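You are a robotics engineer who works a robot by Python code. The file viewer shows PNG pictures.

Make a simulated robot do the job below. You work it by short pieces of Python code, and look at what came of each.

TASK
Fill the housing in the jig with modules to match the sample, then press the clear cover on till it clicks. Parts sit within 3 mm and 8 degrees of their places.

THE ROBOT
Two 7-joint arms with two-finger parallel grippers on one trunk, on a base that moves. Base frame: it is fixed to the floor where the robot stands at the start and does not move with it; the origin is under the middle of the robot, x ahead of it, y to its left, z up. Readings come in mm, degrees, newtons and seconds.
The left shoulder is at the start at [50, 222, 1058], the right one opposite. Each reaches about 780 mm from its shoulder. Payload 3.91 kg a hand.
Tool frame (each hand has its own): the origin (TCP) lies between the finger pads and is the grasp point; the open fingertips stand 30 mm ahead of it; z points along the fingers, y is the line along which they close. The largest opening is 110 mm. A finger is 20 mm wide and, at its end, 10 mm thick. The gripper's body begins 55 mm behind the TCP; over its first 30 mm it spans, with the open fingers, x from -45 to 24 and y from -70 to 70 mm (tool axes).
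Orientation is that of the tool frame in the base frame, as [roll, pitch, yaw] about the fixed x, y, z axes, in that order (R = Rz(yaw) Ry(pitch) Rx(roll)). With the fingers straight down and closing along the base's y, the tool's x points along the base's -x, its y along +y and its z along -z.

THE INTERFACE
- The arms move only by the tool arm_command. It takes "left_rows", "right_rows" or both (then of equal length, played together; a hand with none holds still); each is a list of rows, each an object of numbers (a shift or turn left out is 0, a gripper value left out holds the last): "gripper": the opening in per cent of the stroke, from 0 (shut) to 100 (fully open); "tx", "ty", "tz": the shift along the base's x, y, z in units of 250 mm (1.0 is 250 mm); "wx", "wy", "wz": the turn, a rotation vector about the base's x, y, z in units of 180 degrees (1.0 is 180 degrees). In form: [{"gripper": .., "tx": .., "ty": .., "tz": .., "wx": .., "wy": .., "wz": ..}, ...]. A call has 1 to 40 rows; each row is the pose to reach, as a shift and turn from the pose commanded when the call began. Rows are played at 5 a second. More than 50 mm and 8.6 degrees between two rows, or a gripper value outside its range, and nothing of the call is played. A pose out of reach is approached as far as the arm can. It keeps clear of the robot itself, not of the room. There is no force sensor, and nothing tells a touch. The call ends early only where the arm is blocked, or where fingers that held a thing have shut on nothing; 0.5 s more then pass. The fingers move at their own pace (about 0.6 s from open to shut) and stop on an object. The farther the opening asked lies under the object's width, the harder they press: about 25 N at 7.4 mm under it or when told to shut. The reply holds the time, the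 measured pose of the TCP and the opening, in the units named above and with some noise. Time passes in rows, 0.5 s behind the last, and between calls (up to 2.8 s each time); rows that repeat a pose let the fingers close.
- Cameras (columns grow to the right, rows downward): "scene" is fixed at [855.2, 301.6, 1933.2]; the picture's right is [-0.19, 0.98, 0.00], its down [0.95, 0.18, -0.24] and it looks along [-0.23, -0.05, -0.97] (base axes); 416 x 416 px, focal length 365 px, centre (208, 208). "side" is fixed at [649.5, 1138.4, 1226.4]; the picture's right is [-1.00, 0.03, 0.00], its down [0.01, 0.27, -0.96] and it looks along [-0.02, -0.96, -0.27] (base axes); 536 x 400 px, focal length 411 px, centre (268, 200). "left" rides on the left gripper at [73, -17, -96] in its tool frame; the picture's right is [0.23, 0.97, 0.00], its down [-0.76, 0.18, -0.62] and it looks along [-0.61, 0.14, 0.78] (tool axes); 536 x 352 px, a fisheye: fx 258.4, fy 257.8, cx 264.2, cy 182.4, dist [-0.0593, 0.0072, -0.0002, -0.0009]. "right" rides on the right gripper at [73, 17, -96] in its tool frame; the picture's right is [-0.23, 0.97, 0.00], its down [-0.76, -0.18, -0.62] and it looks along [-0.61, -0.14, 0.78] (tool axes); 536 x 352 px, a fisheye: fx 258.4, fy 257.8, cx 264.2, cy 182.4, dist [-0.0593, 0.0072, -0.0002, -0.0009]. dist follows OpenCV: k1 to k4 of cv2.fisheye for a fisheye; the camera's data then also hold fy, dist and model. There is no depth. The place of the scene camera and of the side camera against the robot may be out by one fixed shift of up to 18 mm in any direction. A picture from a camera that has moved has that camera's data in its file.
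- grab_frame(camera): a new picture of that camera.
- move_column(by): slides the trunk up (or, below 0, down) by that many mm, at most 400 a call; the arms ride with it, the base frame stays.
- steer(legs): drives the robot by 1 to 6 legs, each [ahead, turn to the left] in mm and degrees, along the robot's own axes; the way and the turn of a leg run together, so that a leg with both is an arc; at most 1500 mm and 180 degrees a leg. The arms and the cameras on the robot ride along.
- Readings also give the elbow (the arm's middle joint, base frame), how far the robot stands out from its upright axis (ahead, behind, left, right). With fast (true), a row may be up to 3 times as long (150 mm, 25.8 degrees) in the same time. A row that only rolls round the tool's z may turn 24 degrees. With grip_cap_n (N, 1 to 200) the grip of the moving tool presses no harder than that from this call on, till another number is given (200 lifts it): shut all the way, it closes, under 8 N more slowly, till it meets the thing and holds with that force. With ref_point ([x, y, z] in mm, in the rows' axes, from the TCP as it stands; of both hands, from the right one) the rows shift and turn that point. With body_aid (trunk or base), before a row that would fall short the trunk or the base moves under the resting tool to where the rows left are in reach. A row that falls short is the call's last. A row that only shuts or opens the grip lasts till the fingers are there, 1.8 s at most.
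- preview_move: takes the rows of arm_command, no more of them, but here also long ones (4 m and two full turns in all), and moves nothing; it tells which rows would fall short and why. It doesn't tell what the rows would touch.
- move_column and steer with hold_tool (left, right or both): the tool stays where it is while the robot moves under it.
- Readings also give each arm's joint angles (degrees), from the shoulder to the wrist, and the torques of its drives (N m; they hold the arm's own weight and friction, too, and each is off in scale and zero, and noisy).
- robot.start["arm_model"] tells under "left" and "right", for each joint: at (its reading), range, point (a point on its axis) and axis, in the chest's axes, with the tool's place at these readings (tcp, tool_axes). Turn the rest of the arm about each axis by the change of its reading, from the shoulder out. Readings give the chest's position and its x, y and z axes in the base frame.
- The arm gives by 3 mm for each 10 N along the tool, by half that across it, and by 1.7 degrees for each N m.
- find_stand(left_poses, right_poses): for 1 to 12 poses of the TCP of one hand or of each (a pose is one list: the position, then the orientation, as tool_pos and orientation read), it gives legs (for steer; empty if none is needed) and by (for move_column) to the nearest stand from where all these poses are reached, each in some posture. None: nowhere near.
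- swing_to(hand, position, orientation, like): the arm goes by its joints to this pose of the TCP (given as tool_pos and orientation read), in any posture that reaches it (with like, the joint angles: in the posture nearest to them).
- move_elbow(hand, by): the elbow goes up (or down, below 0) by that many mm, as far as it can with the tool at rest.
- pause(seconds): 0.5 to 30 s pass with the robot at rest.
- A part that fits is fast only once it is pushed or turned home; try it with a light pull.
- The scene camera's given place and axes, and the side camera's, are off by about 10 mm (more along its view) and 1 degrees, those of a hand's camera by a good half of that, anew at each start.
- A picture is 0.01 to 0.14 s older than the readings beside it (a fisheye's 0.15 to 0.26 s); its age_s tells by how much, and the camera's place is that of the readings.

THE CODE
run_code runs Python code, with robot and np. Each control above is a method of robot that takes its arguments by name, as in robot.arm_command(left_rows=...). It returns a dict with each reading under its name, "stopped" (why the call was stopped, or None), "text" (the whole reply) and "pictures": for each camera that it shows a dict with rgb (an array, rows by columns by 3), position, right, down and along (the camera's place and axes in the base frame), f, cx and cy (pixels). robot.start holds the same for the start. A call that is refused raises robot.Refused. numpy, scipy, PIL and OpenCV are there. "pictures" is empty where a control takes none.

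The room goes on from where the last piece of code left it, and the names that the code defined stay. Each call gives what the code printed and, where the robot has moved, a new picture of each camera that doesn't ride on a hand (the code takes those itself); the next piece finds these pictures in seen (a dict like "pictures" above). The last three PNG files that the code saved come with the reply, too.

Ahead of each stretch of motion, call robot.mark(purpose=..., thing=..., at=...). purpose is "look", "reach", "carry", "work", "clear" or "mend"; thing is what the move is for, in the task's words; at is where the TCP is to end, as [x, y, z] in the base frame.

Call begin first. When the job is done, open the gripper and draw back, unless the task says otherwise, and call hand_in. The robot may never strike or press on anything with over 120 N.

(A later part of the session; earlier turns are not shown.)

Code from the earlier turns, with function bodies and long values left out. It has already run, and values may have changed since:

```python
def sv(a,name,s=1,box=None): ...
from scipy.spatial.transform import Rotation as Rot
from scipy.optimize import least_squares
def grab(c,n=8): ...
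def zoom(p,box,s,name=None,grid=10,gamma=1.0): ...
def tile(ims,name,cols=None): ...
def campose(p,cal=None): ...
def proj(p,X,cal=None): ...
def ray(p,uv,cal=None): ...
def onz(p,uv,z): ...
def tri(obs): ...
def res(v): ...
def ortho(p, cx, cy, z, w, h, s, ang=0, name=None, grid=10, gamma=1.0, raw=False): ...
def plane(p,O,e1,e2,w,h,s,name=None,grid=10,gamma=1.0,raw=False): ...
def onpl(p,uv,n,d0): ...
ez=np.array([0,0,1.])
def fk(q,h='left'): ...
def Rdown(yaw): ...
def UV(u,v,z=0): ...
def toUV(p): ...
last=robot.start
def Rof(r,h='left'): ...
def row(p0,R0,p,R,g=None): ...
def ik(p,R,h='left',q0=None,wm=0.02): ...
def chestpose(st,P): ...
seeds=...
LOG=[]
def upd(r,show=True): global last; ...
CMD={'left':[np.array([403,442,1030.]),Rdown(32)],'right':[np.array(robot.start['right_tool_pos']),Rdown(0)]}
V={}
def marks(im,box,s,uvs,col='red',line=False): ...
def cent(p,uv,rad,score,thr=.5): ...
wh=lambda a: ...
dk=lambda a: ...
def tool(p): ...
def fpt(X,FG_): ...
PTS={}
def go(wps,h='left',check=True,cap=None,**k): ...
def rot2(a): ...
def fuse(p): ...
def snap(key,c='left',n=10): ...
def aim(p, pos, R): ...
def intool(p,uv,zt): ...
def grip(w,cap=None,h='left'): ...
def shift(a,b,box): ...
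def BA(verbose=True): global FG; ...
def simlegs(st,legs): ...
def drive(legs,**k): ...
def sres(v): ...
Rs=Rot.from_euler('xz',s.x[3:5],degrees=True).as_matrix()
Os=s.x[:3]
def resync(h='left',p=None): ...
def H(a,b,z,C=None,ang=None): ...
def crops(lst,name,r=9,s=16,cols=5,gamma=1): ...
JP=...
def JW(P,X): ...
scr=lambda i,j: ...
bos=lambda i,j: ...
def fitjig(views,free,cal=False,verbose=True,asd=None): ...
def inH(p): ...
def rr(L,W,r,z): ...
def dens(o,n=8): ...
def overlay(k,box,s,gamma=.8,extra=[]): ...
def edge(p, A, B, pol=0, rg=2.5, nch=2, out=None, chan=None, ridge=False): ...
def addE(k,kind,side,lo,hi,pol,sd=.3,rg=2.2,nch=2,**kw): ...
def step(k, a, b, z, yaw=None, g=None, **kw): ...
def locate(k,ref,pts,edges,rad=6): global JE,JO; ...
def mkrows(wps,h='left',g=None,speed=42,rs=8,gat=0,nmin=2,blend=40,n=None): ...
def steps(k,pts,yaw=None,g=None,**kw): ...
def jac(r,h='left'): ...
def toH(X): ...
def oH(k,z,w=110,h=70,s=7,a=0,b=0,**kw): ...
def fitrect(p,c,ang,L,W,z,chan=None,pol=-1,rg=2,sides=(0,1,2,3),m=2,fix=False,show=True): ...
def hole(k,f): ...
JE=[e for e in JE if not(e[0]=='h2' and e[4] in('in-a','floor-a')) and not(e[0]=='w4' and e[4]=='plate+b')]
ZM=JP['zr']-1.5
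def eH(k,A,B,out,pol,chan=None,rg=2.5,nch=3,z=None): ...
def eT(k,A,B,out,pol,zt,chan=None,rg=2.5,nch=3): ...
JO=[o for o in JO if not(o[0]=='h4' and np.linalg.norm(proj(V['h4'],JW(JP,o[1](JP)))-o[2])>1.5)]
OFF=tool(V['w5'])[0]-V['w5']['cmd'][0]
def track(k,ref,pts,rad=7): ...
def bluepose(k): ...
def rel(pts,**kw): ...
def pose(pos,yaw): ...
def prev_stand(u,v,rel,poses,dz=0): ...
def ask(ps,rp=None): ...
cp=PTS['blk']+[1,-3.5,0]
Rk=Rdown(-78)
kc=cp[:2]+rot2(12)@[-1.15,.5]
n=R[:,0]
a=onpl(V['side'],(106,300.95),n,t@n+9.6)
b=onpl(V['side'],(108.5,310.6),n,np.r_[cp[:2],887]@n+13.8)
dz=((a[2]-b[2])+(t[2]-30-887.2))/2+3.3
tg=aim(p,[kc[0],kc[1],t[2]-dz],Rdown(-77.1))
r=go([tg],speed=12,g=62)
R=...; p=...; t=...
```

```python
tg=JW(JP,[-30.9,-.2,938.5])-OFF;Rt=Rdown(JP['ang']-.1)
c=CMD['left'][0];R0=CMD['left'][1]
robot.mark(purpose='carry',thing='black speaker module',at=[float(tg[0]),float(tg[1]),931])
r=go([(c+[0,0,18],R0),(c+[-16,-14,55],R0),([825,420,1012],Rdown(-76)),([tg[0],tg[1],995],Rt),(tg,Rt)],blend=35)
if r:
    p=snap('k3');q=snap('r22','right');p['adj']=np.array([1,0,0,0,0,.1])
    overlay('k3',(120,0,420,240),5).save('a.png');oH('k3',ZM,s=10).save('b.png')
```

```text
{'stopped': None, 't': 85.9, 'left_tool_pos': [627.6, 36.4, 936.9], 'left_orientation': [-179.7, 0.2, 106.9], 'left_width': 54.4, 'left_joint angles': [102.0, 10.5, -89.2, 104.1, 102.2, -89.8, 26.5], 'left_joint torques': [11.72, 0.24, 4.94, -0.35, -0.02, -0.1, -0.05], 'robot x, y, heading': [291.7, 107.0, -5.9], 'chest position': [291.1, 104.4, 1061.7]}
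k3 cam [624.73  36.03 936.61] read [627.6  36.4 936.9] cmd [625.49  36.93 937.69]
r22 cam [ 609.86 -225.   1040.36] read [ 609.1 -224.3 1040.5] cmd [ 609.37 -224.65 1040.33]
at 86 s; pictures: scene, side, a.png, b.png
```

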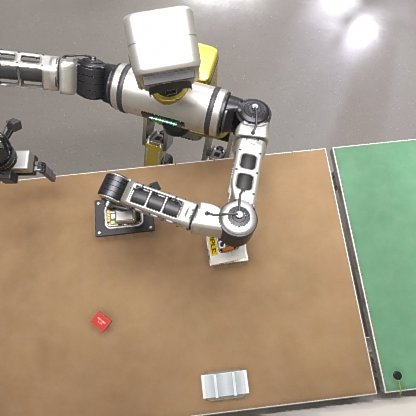

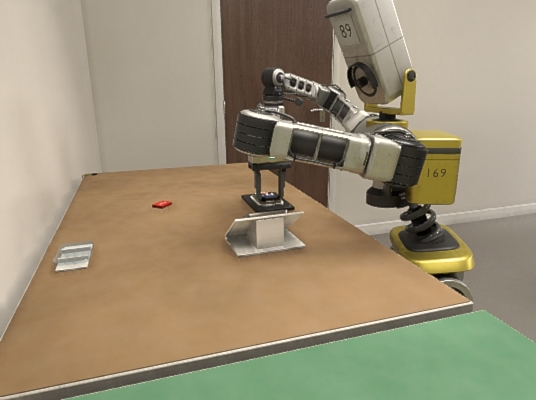

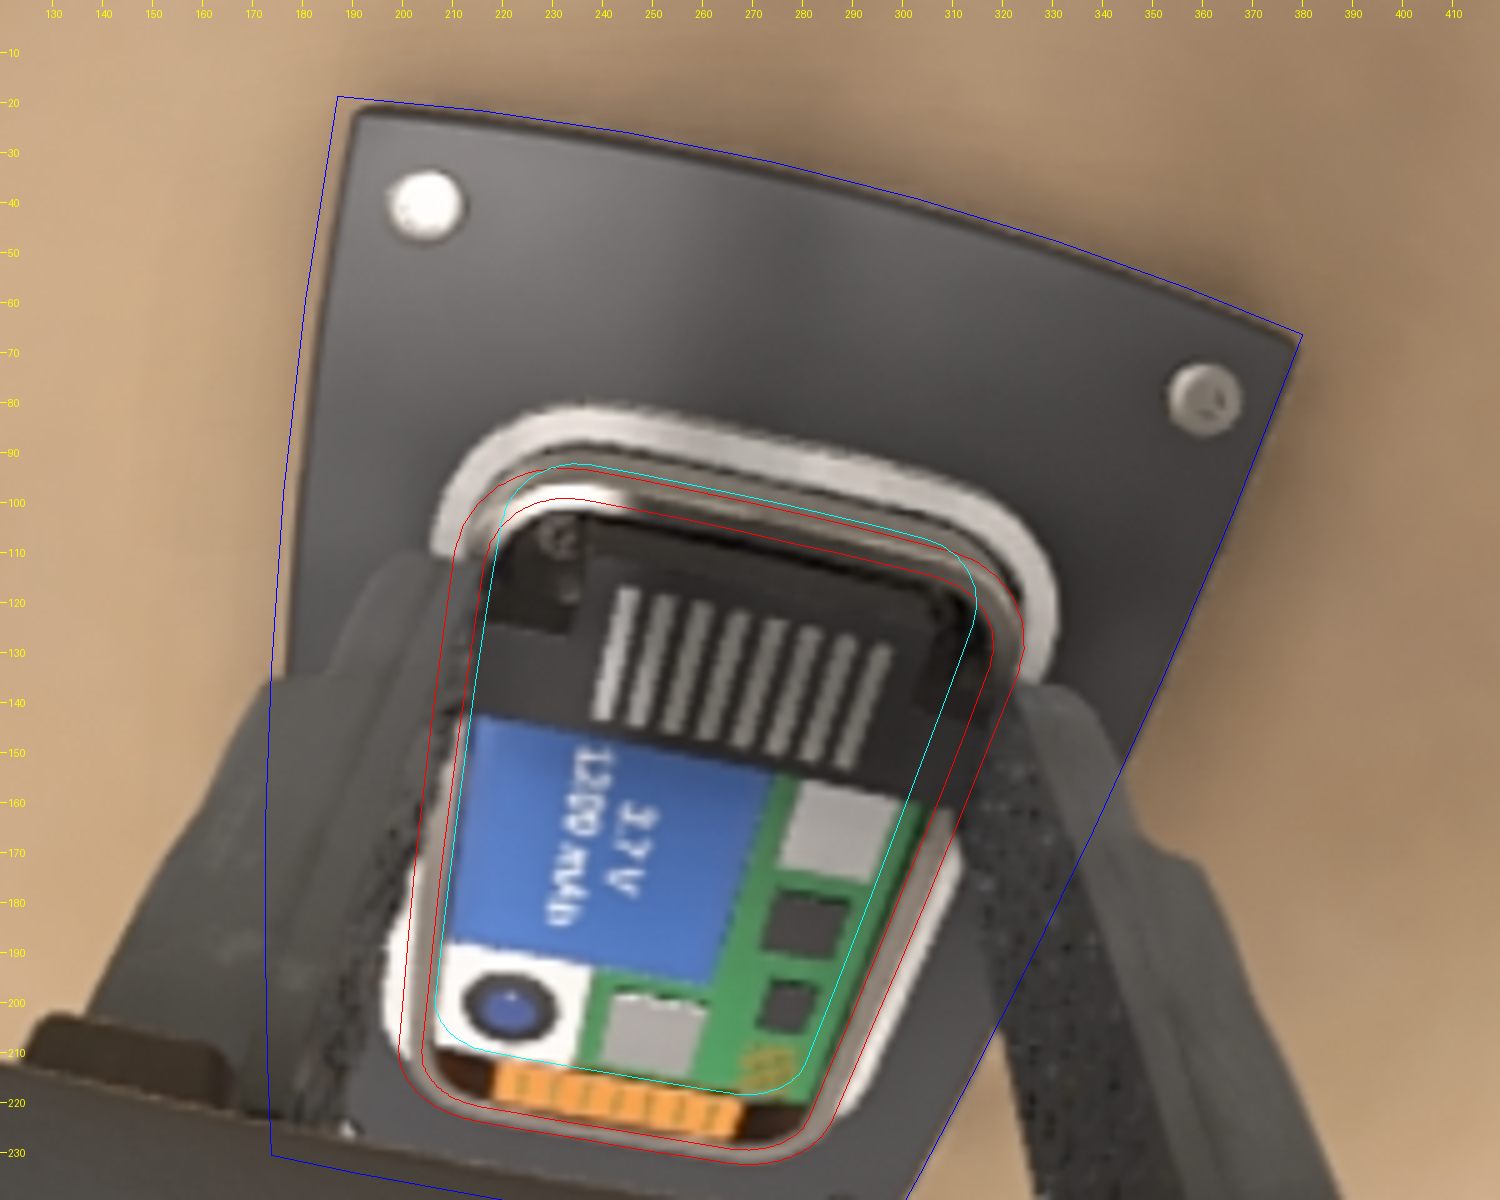

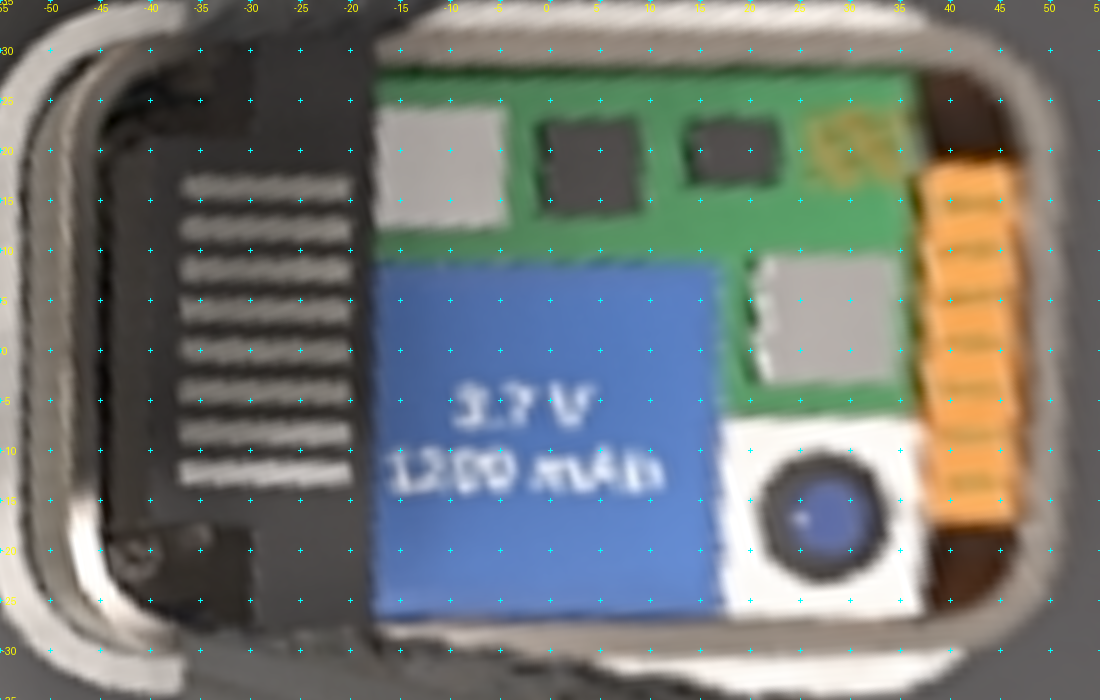

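```python
JO+= [('k3',scr(-1,-1),(204.7,40.4),.3),('k3',scr(-1,1),(360.3,79.3),.3)]
fitjig(['k3'],[],verbose=False)
EK=[('plate','-b',-82,-42,1),('plate','+b',-82,-48,1),('out','+a',-16,16,-1),('in','+b',-12,35,1),('in','-a',-21,-15,1,.4,2,1),('in','-b',-5,15,1,.5)]
for it in range(2):
    JE=[e for e in JE if e[0]!='k3']
    for a in EK: addE('k3',*a)
    fitjig(['k3'],[],verbose=it==1)
print(inH(V['k3']))
def blackpose(k):
    print(k,'far',eT(k,(-6,-24),(-6,8),(-1,0),1,26.6)[:,0],'stripes',eT(k,(-2,-14),(10,-14),(0,-1),-1,26.3,nch=2)[:,1],eT(k,(-2,14.4),(10,14.4),(0,1),-1,26.3,nch=2)[:,1])
blackpose('k2');blackpose('k3')
```

```text
rms 1.11
k3 [-0.65  0.31  1.26 -0.03 -0.02  0.56] (0.1,0.2) (-0.5,0.2)
     plate-b[-0.3 -0.3] plate+b[0.3 0.2] out+a[ 0.1 -0.1] in+b[ 0.4 -0.1] in-a[1.4] in-b[0.1 0.2]
(array([-31.53,  -0.55, 938.07]), array([-0.11, -0.16,  0.47]))
k2 far [-6.   -6.19 -6.19] stripes [-13.75 -13.75] [14.02 14.03]
k3 far [-6.18 -6.25 -6.25] stripes [-13.85 -13.9 ] [13.92 13.98]
at 86 s; pictures: none, as the robot has not moved
```

```python
steps('k3',[(-31,-.25,936),(-31,-.25,932.1)],speed=4)
p=snap('k4');q=snap('r23','right')
PK=[(scr(-1,-1),.3),(scr(-1,1),.3)]
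locate('k4','k3',PK,EK[:4]+EK[5:],rad=6);blackpose('k4')
zoom(p,(190,80,350,200),8,'a.png',gamma=.55);zoom(q,(415,85,495,145),10,'b.png',gamma=.7)
```

```text
{'stopped': None, 't': 87.2, 'left_tool_pos': [627.2, 36.1, 931.8], 'left_orientation': [-179.8, 0.2, 106.9], 'left_width': 54.4, 'left_joint angles': [101.5, 10.7, -89.6, 104.3, 101.5, -89.4, 26.5], 'left_joint torques': [11.77, -0.32, 4.47, -0.26, 0.12, -0.21, -0.07], 'robot x, y, heading': [291.7, 107.0, -5.9], 'chest position': [291.1, 104.4, 1061.7]}
k4 cam [626.61  35.81 932.42] read [627.2  36.1 931.8] cmd [625.94  36.51 931.73]
r23 cam [ 609.76 -225.01 1040.26] read [ 609.  -224.3 1040.4] cmd [ 609.37 -224.65 1040.33]
track [ 0.9  -1.05] 1.0; track [ 0.9  -0.05] 0.99; 
 rms 0.37
k4 [-0.12  1.12  0.05 -0.    0.    0.49] (0.2,0.1) (-0.1,-0.1)
     plate-b[ 0.1 -0.3] plate+b[0.  0.1] out+a[ 0.1 -0. ] in+b[0. 0.] in-b[-0.1 -0.1]
k4 (array([-31.74,   0.71, 932.16]), array([-0.08, -0.18,  0.43]))
k4 far [-6.18 -6.25 -6.25] stripes [-13.85 -13.85] [13.97 13.98]
at 87 s; pictures: scene, side, a.png, b.png
```

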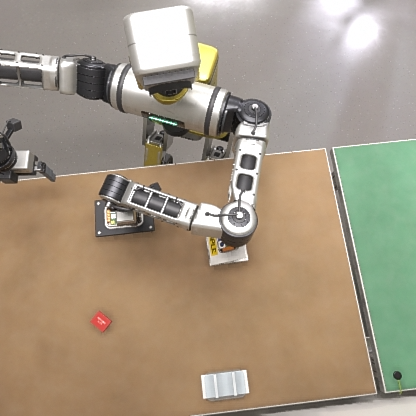

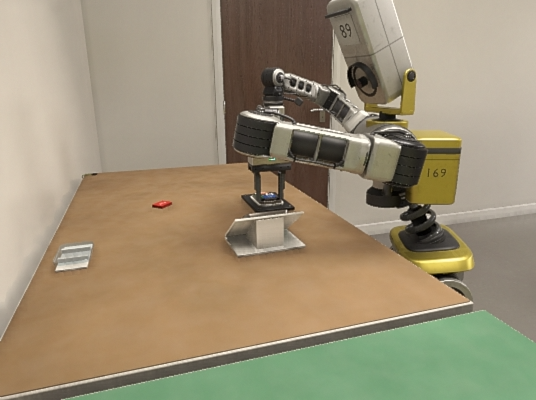

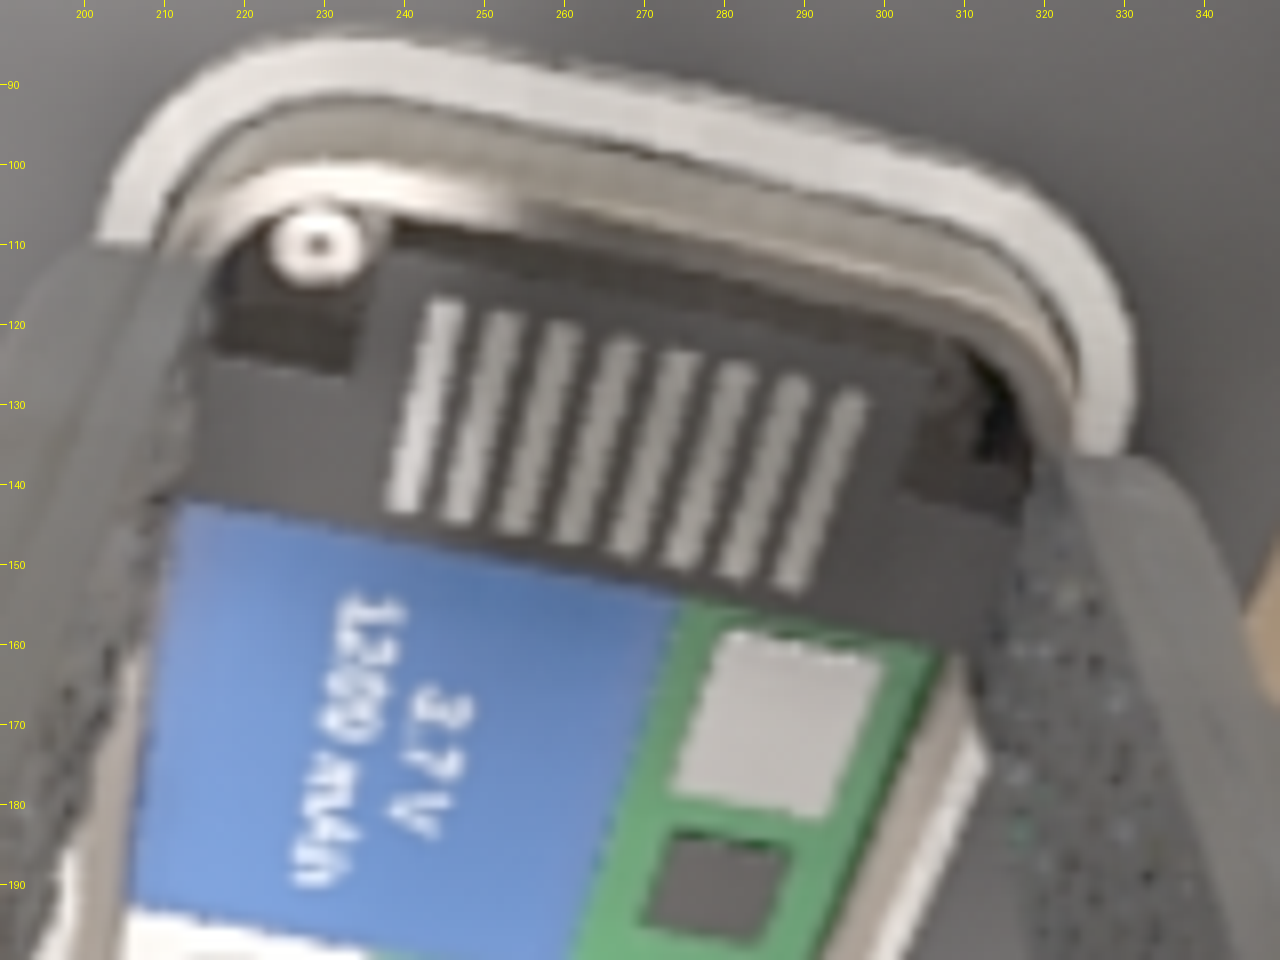

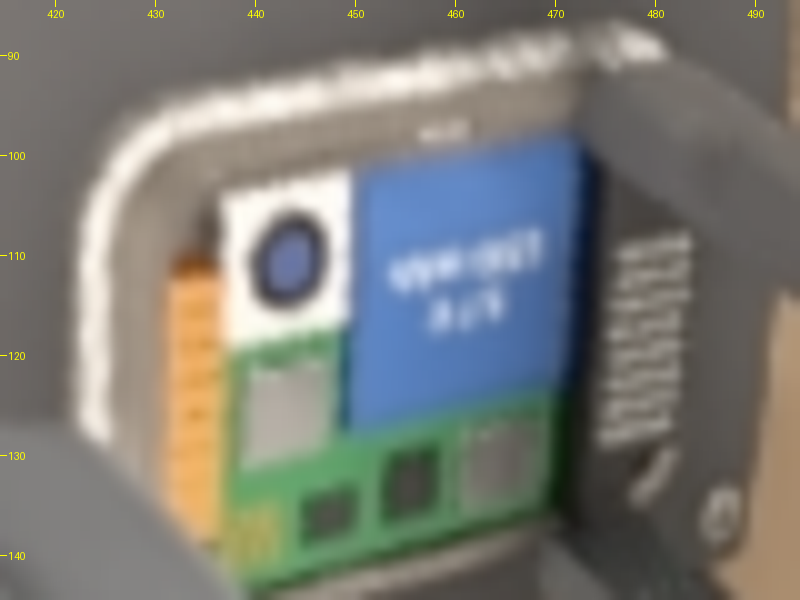

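```python
robot.mark(purpose='clear',thing='black speaker module',at=[float(v) for v in CMD['left'][0]+[0,0,70]])
grip(60)
p=snap('k5');q=snap('r24','right')
locate('k5','k4',PK,EK[:4]+EK[5:],rad=6)
locate('r24','r3',[(scr(1,-1),.3),(scr(-1,-1),.3),(scr(-1,1),.3)],[('mid','-a',-18,18,1),('mid','+b',-5,15,1),('plate','-a',-50,50,1)],rad=7)
oH('k5',ZM,s=11,gamma=.6).save('a.png');oH('r24',ZM,gamma=.6).save('b.png')
```

```text
{'stopped': None, 't': 87.8, 'left_tool_pos': [626.9, 36.6, 931.8], 'left_orientation': [180.0, 0.3, 106.8], 'left_width': 59.2, 'left_joint angles': [101.5, 10.8, -89.6, 104.5, 101.5, -89.4, 26.5], 'left_joint torques': [10.93, 0.94, 4.2, -0.08, 0.11, -0.34, -0.07], 'robot x, y, heading': [291.7, 107.0, -5.9], 'chest position': [291.0, 104.3, 1061.7]}
k5 cam [626.91  36.93 931.94] read [626.9  36.6 931.8] cmd [625.94  36.51 931.73]
r24 cam [ 609.66 -225.1  1040.26] read [ 608.9 -224.4 1040.4] cmd [ 609.37 -224.65 1040.33]
track [-0.35  0.45] 1.0; track [-0.4   0.35] 1.0; 
 rms 0.46
k5 [-0.48  0.88  0.33 -0.07 -0.04  0.37] (0.0,0.1) (-0.1,-0.2)
     plate-b[ 0.3 -0.2] plate+b[0.  0.1] out+a[-0.1  0. ] in+b[-0.1  0.2] in-b[-0.2 -0.3]
k5 (array([-32.21,   0.4 , 932.31]), array([-0.01, -0.3 ,  0.26]))
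track [-0.7 -0.9] 0.99; track [-0.35 -0.95] 0.98; track [-0.65 -1.95] 0.94; 
 rms 0.40
r24 [-0.76 -1.33  0.03 -0.03 -0.02 -0.07] (0.0,-0.0) (0.0,-0.3) (-0.1,0.3)
     mid-a[-0.   0.1] mid+b[-0.1  0.1] plate-a[-0.1 -0. ]
r24 (array([ 215.  ,  -93.99, 1040.39]), array([-0.16,  0.17, 84.31]))
at 88 s; pictures: scene, side, a.png, b.png
```

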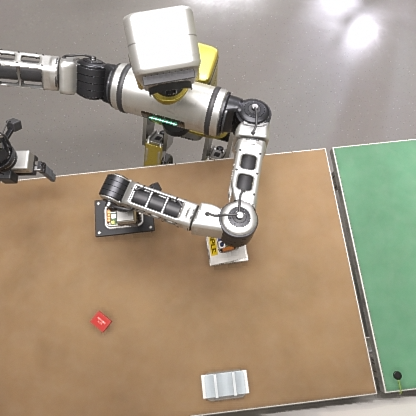

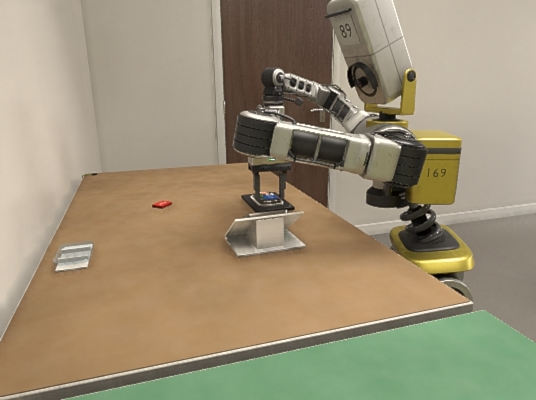

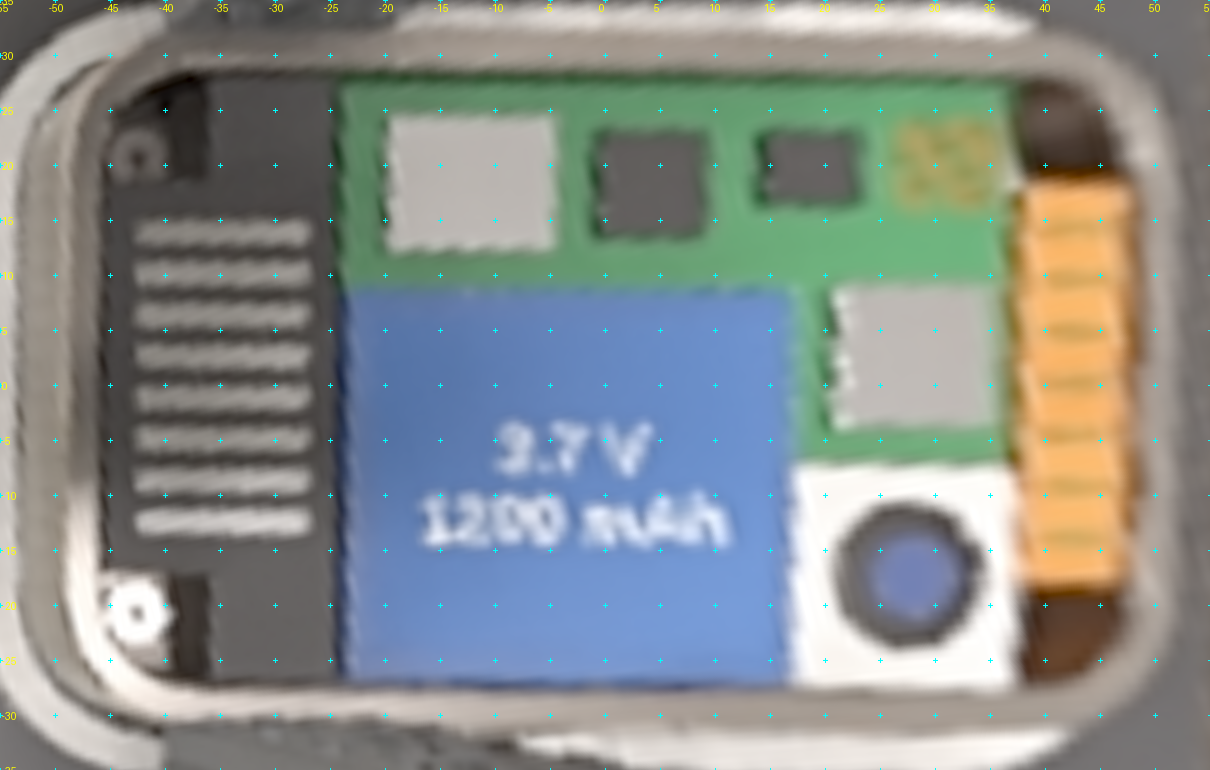

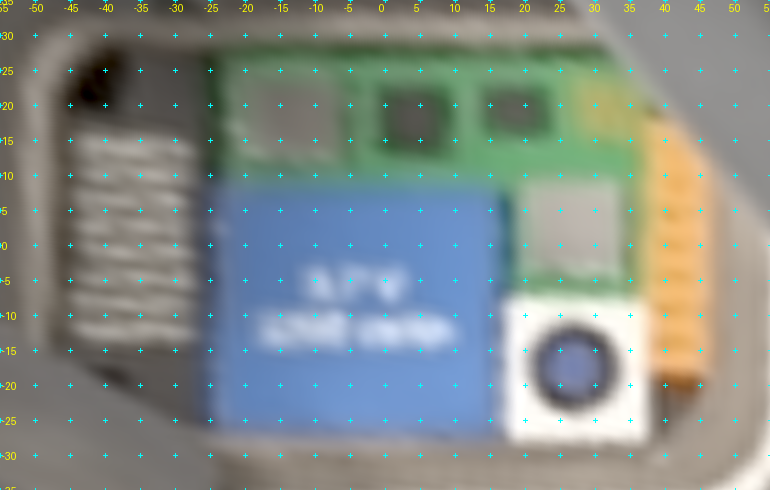

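```python
# sample as a cloud of points
SP=np.array([Os+Rs@[a,b,h] for a in np.linspace(-81,70,16) for b,h in[(18,-12.5),(4,1.5),(-15,1.5),(-35,1.5),(-60,1.5),(-97,-12.5)]])
def clear_(st,P_):
    q,e,m,el=ik(*chestpose(st,P_),q0=seeds['B']);pts=fk(q)[2];Rz=Rot.from_euler('z',st[2]+16.5,degrees=True).as_matrix();W=pts@Rz.T+UV(st[0],st[1],1058+st[3])
    seg=np.r_[np.linspace(W[1],W[3],30),np.linspace(W[3],W[5],30)]
    return q.round(0),round(e,1),round(m),'axis to sample',np.linalg.norm(seg[:,None]-SP,axis=2).min().round(0),'elbow',toUV(W[3]).round(0)
for st in[(310,17,-55,-57),(310,17,-62,-57),(310,17,-68,-57),(325,-10,-60,-57),(310,17,-68,-97),(310,17,-58,0)]:
    print(st)
    for P_ in[(1090,67,925,-90),(1090,67,955,-90),(612,-175,930,-90)]: print('  ',*clear_(st,P_))
    ru=toUV(CMD['right'][0]);print('   right',ik(*chestpose(st,(*ru,-5.2)),h='right',q0=np.array(last['right_joint angles']))[:3])
p=V['o1']
obs=[(p,(453,75.5)),(V['scene'],(233,371.8)),(V['side'],(87.5,255.3))]
print(tri([(p,(452.5,81.5)),(V['scene'],(231.6,371.7))]),tri([(p,(497.3,83.8)),(V['scene'],(233.7,395.3)),(V['side'],(57.5,257.2))]))
tile([ortho(p,1027,374,z,140,100,5,107) for z in(893,898)],'a.png')
```

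```text
(310, 17, -55, -57)
   [ 117.   60. -120.   23.  101.  -99.  -75.] 0.0 16 axis to sample 69.0 elbow [ 811.  124. 1065.]
   [ 115.   53. -118.    9.   99. -103.  -82.] 1.0 7 axis to sample 76.0 elbow [ 809.   87. 1074.]
   [ 130.   42. -109.  123.  119.  -83.   39.] 0.0 21 axis to sample 99.0 elbow [ 778.   60. 1145.]
   right (array([ 118.19,   17.15,  -87.67,   74.28,  -66.15,  106.9 , -168.52]), np.float64(0.020340813254940925), np.float64(3.4769066544322698))
(310, 17, -62, -57)
   [ 130.   74. -123.   34.   90. -102.  -71.] 0.0 13 axis to sample 70.0 elbow [ 817.  138. 1055.]
   [ 132.   70. -125.   27.   92. -104.  -75.] 0.0 11 axis to sample 78.0 elbow [ 816.  121. 1073.]
   [ 133.   51. -110.  128.  119.  -86.   43.] 0.0 16 axis to sample 103.0 elbow [ 796.   47. 1131.]
   right (array([ 110.4 ,    5.76,  -74.45,   65.14,  -77.71,  113.83, -172.  ]), np.float64(0.12424757023689789), np.float64(2.842170943040401e-14))
(310, 17, -68, -57)
   [ 145.   84. -121.   38.   74. -108.  -72.] 0.0 7 axis to sample 70.0 elbow [ 821.  132. 1033.]
   [ 149.   79. -126.   32.   76. -109.  -75.] 0.0 6 axis to sample 83.0 elbow [ 821.  119. 1055.]
   [ 136.   60. -112.  133.  119.  -89.   47.] 0.0 11 axis to sample 110.0 elbow [ 810.   35. 1114.]
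   right (array([ 107.58,   -2.07,  -68.38,   61.62,  -84.18,  115.  , -172.  ]), np.float64(13.342613174382357), np.float64(1.4210854715202004e-14))
(325, -10, -60, -57)
   [ 136.   79. -124.   43.   87. -104.  -69.] 0.0 11 axis to sample 72.0 elbow [ 822.  151. 1047.]
   [ 140.   75. -127.   38.   88. -106.  -71.] 0.0 9 axis to sample 80.0 elbow [ 822.  139. 1065.]
   [ 133.   51. -108.  133.  121.  -85.   46.] 0.0 11 axis to sample 108.0 elbow [ 808.   36. 1135.]
   right (array([ 119.05,   12.86,  -86.48,   76.67,  -63.95,  105.44, -166.51]), np.float64(0.014636154557806431), np.float64(5.490314848385879))
(310, 17, -68, -97)
   [ 149.   77. -128.   30.   77. -109.  -76.] 0.0 6 axis to sample 54.0 elbow [ 820.  114. 1023.]
   [ 145.   70. -128.   17.   81. -110.  -82.] 0.0 5 axis to sample 66.0 elbow [ 818.   84. 1050.]
   [ 142.   58. -111.  129.  125.  -93.   45.] 0.0 15 axis to sample 83.0 elbow [ 802.   41. 1093.]
   right (array([ 113.66,   -2.42,  -70.01,   57.74,  -79.51,  115.  , -172.  ]), np.float64(22.811935956272656), np.float64(2.1600499167107046e-11))
(310, 17, -58, 0)
   [ 113.   72. -115.   37.   97.  -94.  -69.] 0.0 21 axis to sample 113.0 elbow [ 815.  152. 1093.]
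   [ 119.   70. -119.   34.   97.  -97.  -70.] 0.0 18 axis to sample 118.0 elbow [ 815.  144. 1107.]
   [ 120.   47. -109.  129.  108.  -81.   45.] 0.0 15 axis to sample 139.0 elbow [ 800.   40. 1161.]
   right (array([ 109.98,   15.65,  -85.5 ,   78.77,  -72.66,  103.09, -166.92]), np.float64(0.01463803661133518), np.float64(5.084345651325606))
[994.31 386.62 890.94] [1047.43  400.73  891.95]
at 88 s; pictures: a.png
```

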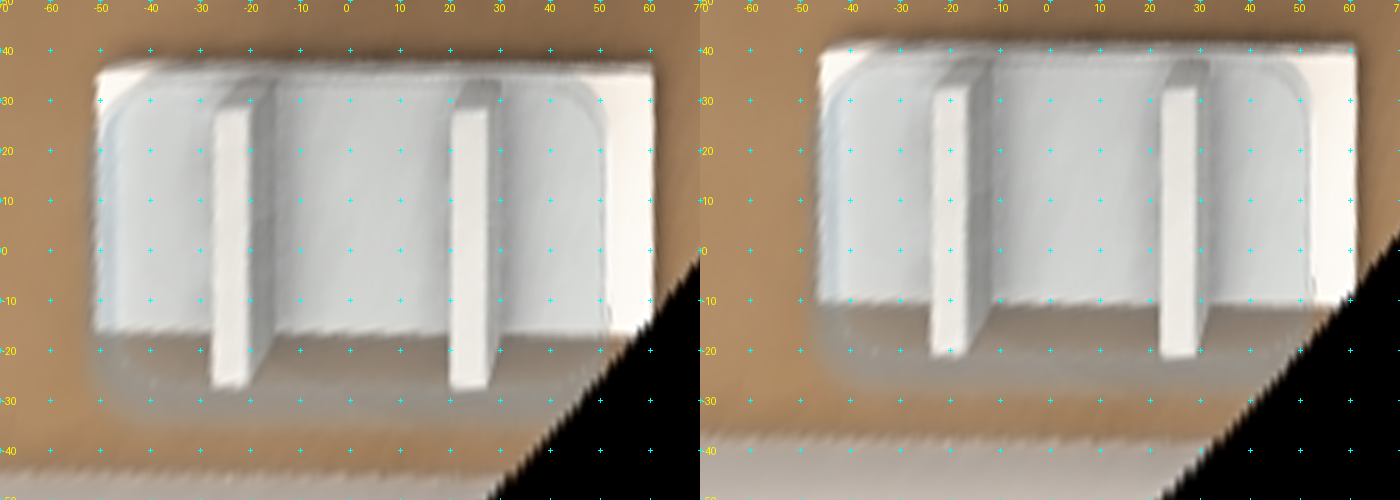

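```python
def ik3(p,R,j3=-89):
    f=lambda q:np.r_[fk(q)[0]-p,200*Rot.from_matrix(fk(q)[1]@R.T).as_rotvec(),.1*(q[2]-j3)]
    return least_squares(f,np.array([105,25,-89,100,102,-92,0.]),max_nfev=40).x
for th in(-22,-34,-46,-58):
    st=(310,17,th,-67);q=ik3(*chestpose(st,(625,-150,1000,-90)));W=fk(q)[2]@Rot.from_euler('z',th+16.5,degrees=True).as_matrix().T+UV(310,17,991)
    seg=np.r_[np.linspace(W[1],W[3],30),np.linspace(W[3],W[5],30)];print(th,q.round(0),np.linalg.norm(seg[:,None]-SP,axis=2).min().round(0))
c=CMD['left'][0];R0=CMD['left'][1]
go([([c[0],c[1],965],R0),(UV(625,-150,1000),R0)],g=84,gat=.4,blend=20)
robot.mark(purpose='reach',thing='clear cover',at=[1026,374,921])
r=upd(robot.move_column(by=-70,hold_tool='left'));print(r['left_elbow'],r['right_tool_pos'])
for u,v in[(950,100),(1000,100),(1090,67)]: print(u,ask([pose(UV(u,v,915),-30)]))
zoom(grab('side',3),(200,90,536,340),3.5,'a.png',grid=20)
```

```text
-22 [122.   8. -89.  89. 122. -96.  15.] 134.0
-34 [122.  22. -89. 100. 122. -97.  24.] 108.0
-46 [ 124.   36.  -89.  110.  123. -100.   33.] 88.0
-58 [ 127.   51.  -89.  120.  125. -103.   41.] 86.0
{'stopped': None, 't': 89.1, 'left_tool_pos': [642.6, 32.7, 998.6], 'left_orientation': [-179.8, 0.2, 106.7], 'left_width': 84.7, 'left_joint angles': [106.8, 9.5, -83.5, 96.7, 107.7, -96.7, 22.0], 'left_joint torques': [12.33, 1.31, 4.89, -0.71, 0.04, -0.17, -0.03], 'robot x, y, heading': [291.7, 107.0, -5.9], 'chest position': [291.1, 104.4, 1061.7]}
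{'stopped': None, 't': 90.8, 'left_tool_pos': [642.1, 33.5, 1000.5], 'left_orientation': [-179.9, 0.2, 106.9], 'left_width': 84.7, 'left_joint angles': [113.8, 7.8, -79.1, 89.0, 114.0, -103.3, 19.2], 'left_joint torques': [11.63, 0.99, 4.51, -1.64, -0.01, -0.11, -0.05], 'robot x, y, heading': [291.7, 107.0, -5.9], 'chest position': [290.1, 104.4, 991.5]}
[636.8, 311.8, 1115.6] [608.8, -225.2, 970.8]
950 [310.08  19.75 -52.4    0.  ]
1000 [310.08  19.75 -52.4    0.  ]
1090 None
at 91 s; pictures: scene, side, a.png
```

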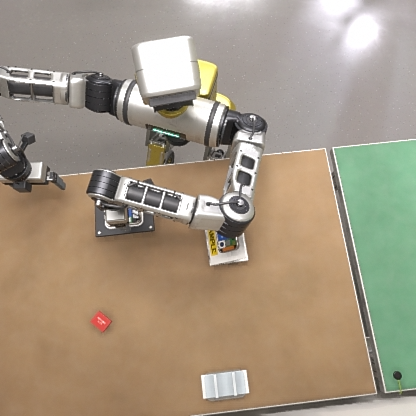

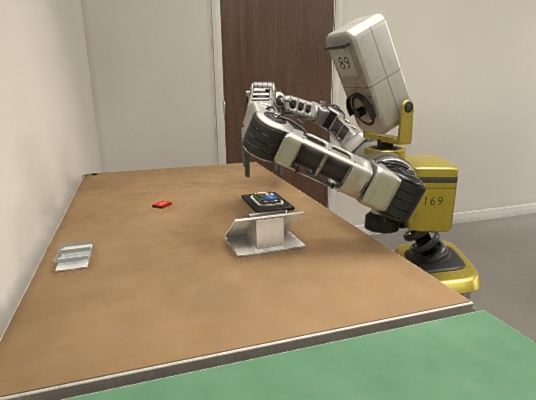

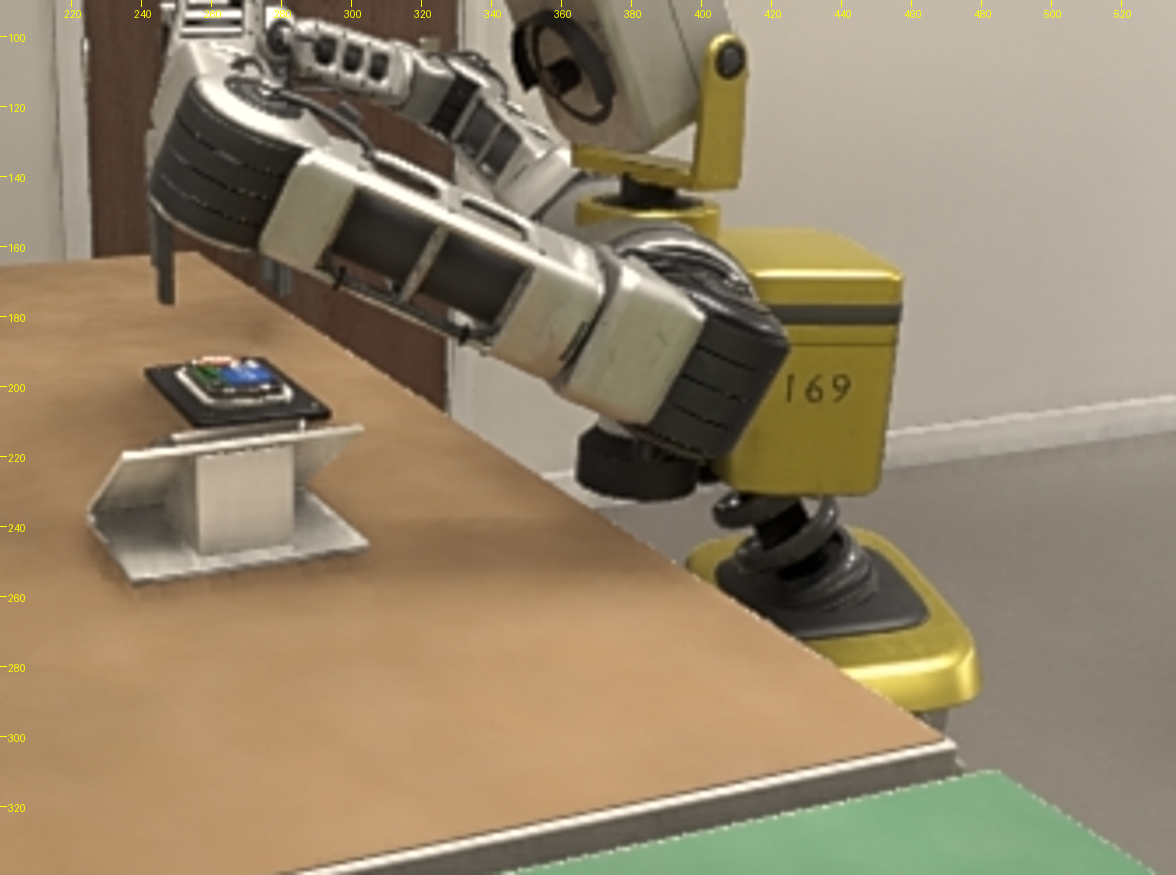

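```python
SP=np.array([Os+Rs@[a,b,-12.5] for a in np.linspace(-81,70,31) for b in(18,0,-20,-40,-70,-97)]+[Os+Rs@[a,b,1.5] for a in np.linspace(-56,44,21) for b in(4,-8,-20,-35,-59)])
def boxclear(st,q):
    W=fk(q)[2]@Rot.from_euler('z',st[2]+16.5,degrees=True).as_matrix().T+UV(st[0],st[1],1058+st[3])
    ax=(W[3]-W[1])/np.linalg.norm(W[3]-W[1]);e1=np.cross(ez,ax);e1/=np.linalg.norm(e1);e2=np.cross(ax,e1);d=SP-W[1]
    return np.hypot(np.maximum(abs(d@e1)-45,0),np.maximum(abs(d@e2)-45,0)).min().round(0),toUV(W[3]).round(0)
path=[(612,-175,930),(612,-175,975),(800,-210,985),(960,-150,975),(1050,-40,960),(1080,50,945),(1090,67,922)]
for st in[(310,17,-57,-67),(310,17,-62,-67),(310,-15,-57,-67),(310,-35,-57,-67),(318,-15,-54,-67),(330,-10,-50,-67)]:
    print(st)
    for P_ in path:
        q=ik3(*chestpose(st,(*P_,-90)));print('  ',P_,q.round(0),np.linalg.norm(fk(q)[0]-chestpose(st,(*P_,-90))[0]).round(1),*boxclear(st,q))
```

```text
(310, 17, -57, -67)
   (612, -175, 930) [114.  47. -89. 123. 114. -96.  45.] 0.0 29.0 [ 802.   39. 1081.]
   (612, -175, 975) [121.  45. -89. 118. 121. -99.  43.] 0.0 37.0 [ 793.   43. 1108.]
   (800, -210, 985) [ 114.   51.  -89.   87.  105. -110.    6.] 0.0 22.0 [ 808.   60. 1073.]
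   (960, -150, 975) [ 111.   55.  -89.   59.   91. -112.  -29.] 0.0 15.0 [ 813.   75. 1058.]
   (1050, -40, 960) [ 111.   59.  -89.   38.   81. -110.  -55.] 0.0 13.0 [ 815.   97. 1053.]
   (1080, 50, 945) [ 112.   64.  -89.   29.   76. -109.  -70.] 0.0 10.0 [ 815.  124. 1047.]
   (1090, 67, 922) [ 110.   65.  -89.   26.   76. -105.  -74.] 0.0 8.0 [ 816.  125. 1040.]
(310, 17, -62, -67)
   (612, -175, 930) [115.  53. -89. 128. 115. -97.  48.] 0.0 34.0 [ 812.   28. 1075.]
   (612, -175, 975) [ 123.   51.  -89.  122.  122. -101.   46.] 0.0 41.0 [ 803.   31. 1100.]
   (800, -210, 985) [ 115.   59.  -89.   92.  104. -112.    8.] 0.0 25.0 [ 818.   56. 1064.]
   (960, -150, 975) [ 113.   64.  -89.   64.   90. -114.  -27.] 0.0 17.0 [ 822.   76. 1050.]
   (1050, -40, 960) [ 114.   69.  -89.   45.   79. -113.  -54.] 0.0 9.0 [ 822.  102. 1043.]
   (1080, 50, 945) [ 116.   74.  -89.   36.   72. -111.  -69.] 0.0 7.0 [ 820.  128. 1037.]
   (1090, 67, 922) [ 113.   75.  -89.   33.   73. -108.  -73.] 0.0 4.0 [ 821.  130. 1030.]
(310, -15, -57, -67)
   (612, -175, 930) [116.  52. -89. 130. 117. -96.  46.] 0.0 41.0 [ 807.   35. 1081.]
   (612, -175, 975) [124.  50. -89. 124. 124. -99.  44.] 0.0 48.0 [ 797.   39. 1107.]
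   (800, -210, 985) [ 115.   57.  -89.   93.  106. -111.    7.] 0.0 32.0 [ 812.   58. 1067.]
   (960, -150, 975) [ 112.   61.  -89.   65.   91. -113.  -29.] 0.0 24.0 [ 815.   73. 1053.]
   (1050, -40, 960) [ 113.   65.  -89.   43.   81. -112.  -56.] 0.0 17.0 [ 815.   93. 1047.]
   (1080, 50, 945) [ 114.   68.  -89.   31.   74. -110.  -73.] 0.0 12.0 [ 813.  112. 1044.]
   (1090, 67, 922) [ 111.   68.  -89.   26.   75. -106.  -77.] 0.0 9.0 [ 814.  111. 1038.]
(310, -35, -57, -67)
   (612, -175, 930) [118.  55. -89. 133. 118. -96.  47.] 0.0 49.0 [ 808.   33. 1079.]
   (612, -175, 975) [ 126.   53.  -89.  128.  126. -100.   45.] 0.0 56.0 [ 799.   37. 1105.]
   (800, -210, 985) [ 116.   60.  -89.   97.  106. -112.    7.] 0.0 38.0 [ 813.   56. 1064.]
   (960, -150, 975) [ 113.   64.  -89.   68.   91. -114.  -29.] 0.0 30.0 [ 815.   71. 1049.]
   (1050, -40, 960) [ 113.   67.  -89.   45.   80. -112.  -57.] 0.0 24.0 [ 814.   88. 1044.]
   (1080, 50, 945) [ 115.   70.  -89.   31.   73. -110.  -75.] 0.0 20.0 [ 812.  102. 1043.]
   (1090, 67, 922) [ 112.   70.  -89.   26.   73. -106.  -79.] 0.0 19.0 [ 813.   99. 1037.]
(318, -15, -54, -67)
   (612, -175, 930) [116.  47. -89. 128. 117. -95.  46.] 0.0 38.0 [ 807.   36. 1088.]
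   (612, -175, 975) [124.  45. -89. 123. 124. -98.  44.] 0.0 45.0 [ 796.   42. 1115.]
   (800, -210, 985) [ 114.   52.  -89.   92.  106. -109.    7.] 0.0 29.0 [ 813.   60. 1074.]
   (960, -150, 975) [ 111.   56.  -89.   64.   93. -112.  -28.] 0.0 20.0 [ 818.   77. 1057.]
   (1050, -40, 960) [ 111.   61.  -89.   44.   83. -111.  -55.] 0.0 13.0 [ 818.  100. 1050.]
   (1080, 50, 945) [ 112.   66.  -89.   34.   77. -109.  -70.] 0.0 11.0 [ 816.  125. 1044.]
   (1090, 67, 922) [ 109.   66.  -89.   30.   77. -106.  -74.] 0.0 7.0 [ 818.  126. 1037.]
(330, -10, -50, -67)
   (612, -175, 930) [116.  39. -89. 124. 116. -93.  46.] 0.0 31.0 [ 806.   38. 1097.]
   (612, -175, 975) [123.  38. -89. 119. 123. -96.  43.] 0.0 38.0 [ 794.   46. 1126.]
   (800, -210, 985) [ 114.   45.  -89.   89.  107. -108.    7.] 0.0 23.0 [ 815.   63. 1082.]
   (960, -150, 975) [ 110.   50.  -89.   62.   94. -110.  -27.] 0.0 15.0 [ 822.   82. 1063.]
   (1050, -40, 960) [ 110.   55.  -89.   44.   85. -110.  -52.] 0.0 12.0 [ 824.  111. 1054.]
   (1080, 50, 945) [ 110.   62.  -89.   37.   81. -109.  -66.] 0.0 9.0 [ 822.  143. 1046.]
   (1090, 67, 922) [ 107.   63.  -89.   34.   81. -106.  -70.] 0.0 6.0 [ 823.  146. 1037.]
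at 91 s; pictures: none, as the robot has not moved
```

```python
def iks(p,R,sw):
    # swivel sw: 0 = elbow level and outside, 90 = elbow straight up
    def f(q):
        a,B,W=fk(q);ax=(W[5]-W[1])/np.linalg.norm(W[5]-W[1]);e1=np.cross(ez,ax);e1/=np.linalg.norm(e1);e2=np.cross(ax,e1);d=W[3]-W[1]
        return np.r_[a-p,200*Rot.from_matrix(B@R.T).as_rotvec(),.2*(np.degrees(np.arctan2(d@e2,d@e1))-sw)]
    return least_squares(f,np.array([110,45,-110,70,102,-92,0.]),max_nfev=40).x
def swivel(r):
    W=fk(r['left_joint angles'])[2];ax=(W[5]-W[1])/np.linalg.norm(W[5]-W[1]);e1=np.cross(ez,ax);e1/=np.linalg.norm(e1);e2=np.cross(ax,e1);d=W[3]-W[1];return round(float(np.degrees(np.arctan2(d@e2,d@e1))))
print([(r['t'],swivel(r)) for r in LOG])
for st in[(310,17,-58,-67),(310,-30,-58,-67)]:
  for sw in(30,50):
    print(st,sw)
    for P_ in [(625,-150,1000)]+path[:1]+path[2:]:
        q=iks(*chestpose(st,(*P_,-90)),sw);print('  ',P_,q.round(0),np.linalg.norm(fk(q)[0]-chestpose(st,(*P_,-90))[0]).round(1),*boxclear(st,q))
```

```text
[(5.1, -9), (6.4, -2), (7.6, 0), (8.6, 0), (11.8, 15), (16.0, 15), (19.2, 10), (22.3, 3), (23.3, 3), (24.8, 2), (26.0, 2), (29.6, -6), (31.7, -2), (33.0, -1), (34.2, -1), (38.1, 8), (39.6, 9), (40.2, 9), (43.7, 6), (45.0, 6), (46.4, 6), (49.9, 8), (51.2, 8), (51.8, 8), (56.0, 10), (57.2, 10), (58.2, 10), (61.9, 8), (63.4, 8), (64.9, 8), (66.6, 8), (67.2, 8), (69.5, 5), (72.9, 4), (75.9, 2), (79.3, -6), (80.6, -6), (81.6, -6), (85.9, 7), (87.2, 7), (87.8, 7), (89.1, 6), (90.8, 7)]
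(310, 17, -58, -67) 30
   (625, -150, 1000) [ 157.   44. -125.  120.  136.  -87.   27.] 0.0 55.0 [ 744.  113. 1192.]
   (612, -175, 930) [ 144.   42. -122.  124.  126.  -77.   35.] 0.0 50.0 [ 760.   67. 1173.]
   (800, -210, 985) [ 146.   43. -139.   88.  128.  -88.   -5.] 0.0 49.0 [ 761.   76. 1172.]
   (960, -150, 975) [ 139.   47. -147.   60.  125.  -93.  -35.] 0.0 42.0 [ 783.   76. 1140.]
   (1050, -40, 960) [ 136.   53. -153.   40.  123.  -96.  -58.] 0.0 33.0 [ 798.   96. 1111.]
   (1080, 50, 945) [ 136.   59. -158.   31.  122.  -96.  -72.] 0.0 26.0 [ 804.  122. 1093.]
   (1090, 67, 922) [ 131.   61. -154.   27.  122.  -95.  -75.] 0.0 21.0 [ 809.  123. 1077.]
(310, 17, -58, -67) 50
   (625, -150, 1000) [ 172.   32. -145.  120.  148.  -76.   13.] 0.0 71.0 [ 679.  128. 1244.]
   (612, -175, 930) [ 160.   30. -142.  124.  139.  -64.   22.] 0.0 60.0 [ 699.   76. 1233.]
   (800, -210, 985) [ 155.   31. -159.   88.  143.  -78.  -15.] 0.0 58.0 [ 716.   63. 1218.]
   (960, -150, 975) [ 144.   38. -168.   60.  142.  -85.  -42.] 0.0 50.0 [ 759.   57. 1173.]
   (1050, -40, 960) [ 139.   47. -174.   40.  142.  -91.  -63.] 0.0 39.0 [ 788.   80. 1131.]
   (1080, 50, 945) [ 138.   54. -179.   31.  141.  -92.  -76.] 0.0 31.0 [ 799.  109. 1108.]
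   (1090, 67, 922) [ 134.   57. -176.   27.  141.  -91.  -79.] 0.0 25.0 [ 806.  112. 1090.]
(310, -30, -58, -67) 30
   (625, -150, 1000) [ 170.   49. -133.  127.  140.  -87.   25.] 0.0 74.0 [ 735.  117. 1191.]
   (612, -175, 930) [ 154.   48. -128.  133.  129.  -77.   34.] 0.0 71.0 [ 759.   68. 1175.]
   (800, -210, 985) [ 157.   47. -149.   97.  129.  -87.   -6.] 0.0 72.0 [ 755.   75. 1178.]
   (960, -150, 975) [ 151.   51. -158.   68.  126.  -91.  -36.] 0.0 63.0 [ 776.   72. 1149.]
   (1050, -40, 960) [ 146.   57. -163.   46.  124.  -94.  -61.] 0.0 50.0 [ 792.   85. 1118.]
   (1080, 50, 945) [ 145.   63. -167.   32.  123.  -96.  -76.] 0.0 39.0 [ 799.  102. 1095.]
   (1090, 67, 922) [ 138.   65. -162.   28.  122.  -95.  -80.] 0.0 33.0 [ 805.  100. 1077.]
(310, -30, -58, -67) 50
   (625, -150, 1000) [ 184.   35. -153.  127.  151.  -76.   10.] 0.0 94.0 [ 664.  132. 1241.]
   (612, -175, 930) [ 170.   34. -148.  133.  141.  -63.   20.] 0.0 84.0 [ 692.   77. 1236.]
   (800, -210, 985) [ 165.   33. -167.   97.  144.  -76.  -17.] 0.0 81.0 [ 706.   58. 1228.]
   (960, -150, 975) [ 154.   41. -177.   68.  142.  -83.  -44.] 0.0 74.0 [ 751.   48. 1186.]
   (1050, -40, 960) [ 148.   50. -183.   46.  142.  -88.  -66.] 0.0 62.0 [ 781.   66. 1142.]
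   (1080, 50, 945) [ 145.   57. -186.   32.  141.  -92.  -80.] 0.0 47.0 [ 795.   88. 1111.]
   (1090, 67, 922) [ 139.   60. -183.   28.  141.  -91.  -83.] 0.0 40.0 [ 803.   88. 1090.]
at 91 s; pictures: none, as the robot has not moved
```

```python
legs=[[-45,-14],[0,-33.6],[95,13]]
tr=simlegs(last['robot x, y, heading'],legs)
for s_ in tr[9::10]:
    st=(*toUV(np.r_[s_[:2],0])[:2],s_[2]-16.5,-67);q=iks(*chestpose(st,(625,-150,1000,-90)),0);print(np.round(st),q.round(0),*boxclear(st,q))
r=drive(legs,hold_tool='left');print(r['text'])
def stnow(): return (*toUV(np.array(last['chest position']))[:2],np.degrees(np.arctan2(last['chest axes'][0][1],last['chest axes'][0][0]))-16.5,last['chest position'][2]-1058)
print(np.round(stnow()),swivel(last),boxclear(stnow(),last['left_joint angles']))
```

```text
[290.  30. -29. -67.] [ 109.   14.  -75.   90.  110. -108.   22.] 53.0 [ 708.  109. 1093.]
[271.  42. -36. -67.] [ 110.   22.  -78.   92.  111. -108.   22.] 53.0 [ 711.  108. 1093.]
[271.  42. -53. -67.] [ 117.   44.  -83.  108.  117. -108.   32.] 38.0 [ 755.   90. 1094.]
[271.  42. -70. -67.] [ 142.   66. -106.  121.  125. -107.   37.] 44.0 [ 776.   77. 1096.]
[290.  -2. -64. -67.] [ 134.   63.  -94.  125.  128. -106.   40.] 47.0 [ 789.   68. 1096.]
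[313. -43. -57. -67.] [ 127.   59.  -83.  129.  131. -106.   44.] 52.0 [ 805.   56. 1097.]
{'stopped': None, 't': 100.7, 'left_tool_pos': [641.4, 33.6, 1000.5], 'left_orientation': [179.8, 0.2, 106.6], 'left_width': 84.7, 'left_joint angles': [120.6, 58.6, -75.5, 129.3, 129.7, -109.0, 46.9], 'left_joint torques': [6.49, -3.38, 3.27, -3.24, -0.07, -0.05, -0.05], 'robot x, y, heading': [311.1, 44.5, -40.6], 'chest position': [311.3, 45.4, 992.0]}
t: 100.7
left_tool_pos: [641.4, 33.6, 1000.5]
left_orientation: [179.8, 0.2, 106.6]
left_width: 84.7
left_joint angles: [120.6, 58.6, -75.5, 129.3, 129.7, -109.0, 46.9]
left_joint torques: [6.49, -3.38, 3.27, -3.24, -0.07, -0.05, -0.05]
left_elbow: [762.3, 272.6, 1083.4]
right_tool_pos: [384.8, -406.5, 971.7]
right_orientation: [-179.9, -0.2, 156.7]
right_width: 109.9
right_joint angles: [132.7, 66.8, -105.9, 114.0, -65.1, 105.0, -149.1]
right_joint torques: [6.04, -4.83, 6.04, -1.85, 0.11, 0.1, -0.04]
right_elbow: [110.0, -424.4, 1078.2]
trunk travel left (down, up): [-234.0, 249.0]
robot x, y, heading: [311.1, 44.5, -40.6]
stands out: [399.0, 293.0, 529.0, 555.0]
chest position: [311.3, 45.4, 992.0]
chest axes: [[0.7601, -0.6498, 0.0001], [0.6498, 0.7601, 0.0], [-0.0001, 0.0, 1.0]]
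[311. -45. -57. -66.] -4 (np.float64(51.0), array([ 809.,   45., 1084.]))
at 101 s; pictures: scene, side
```

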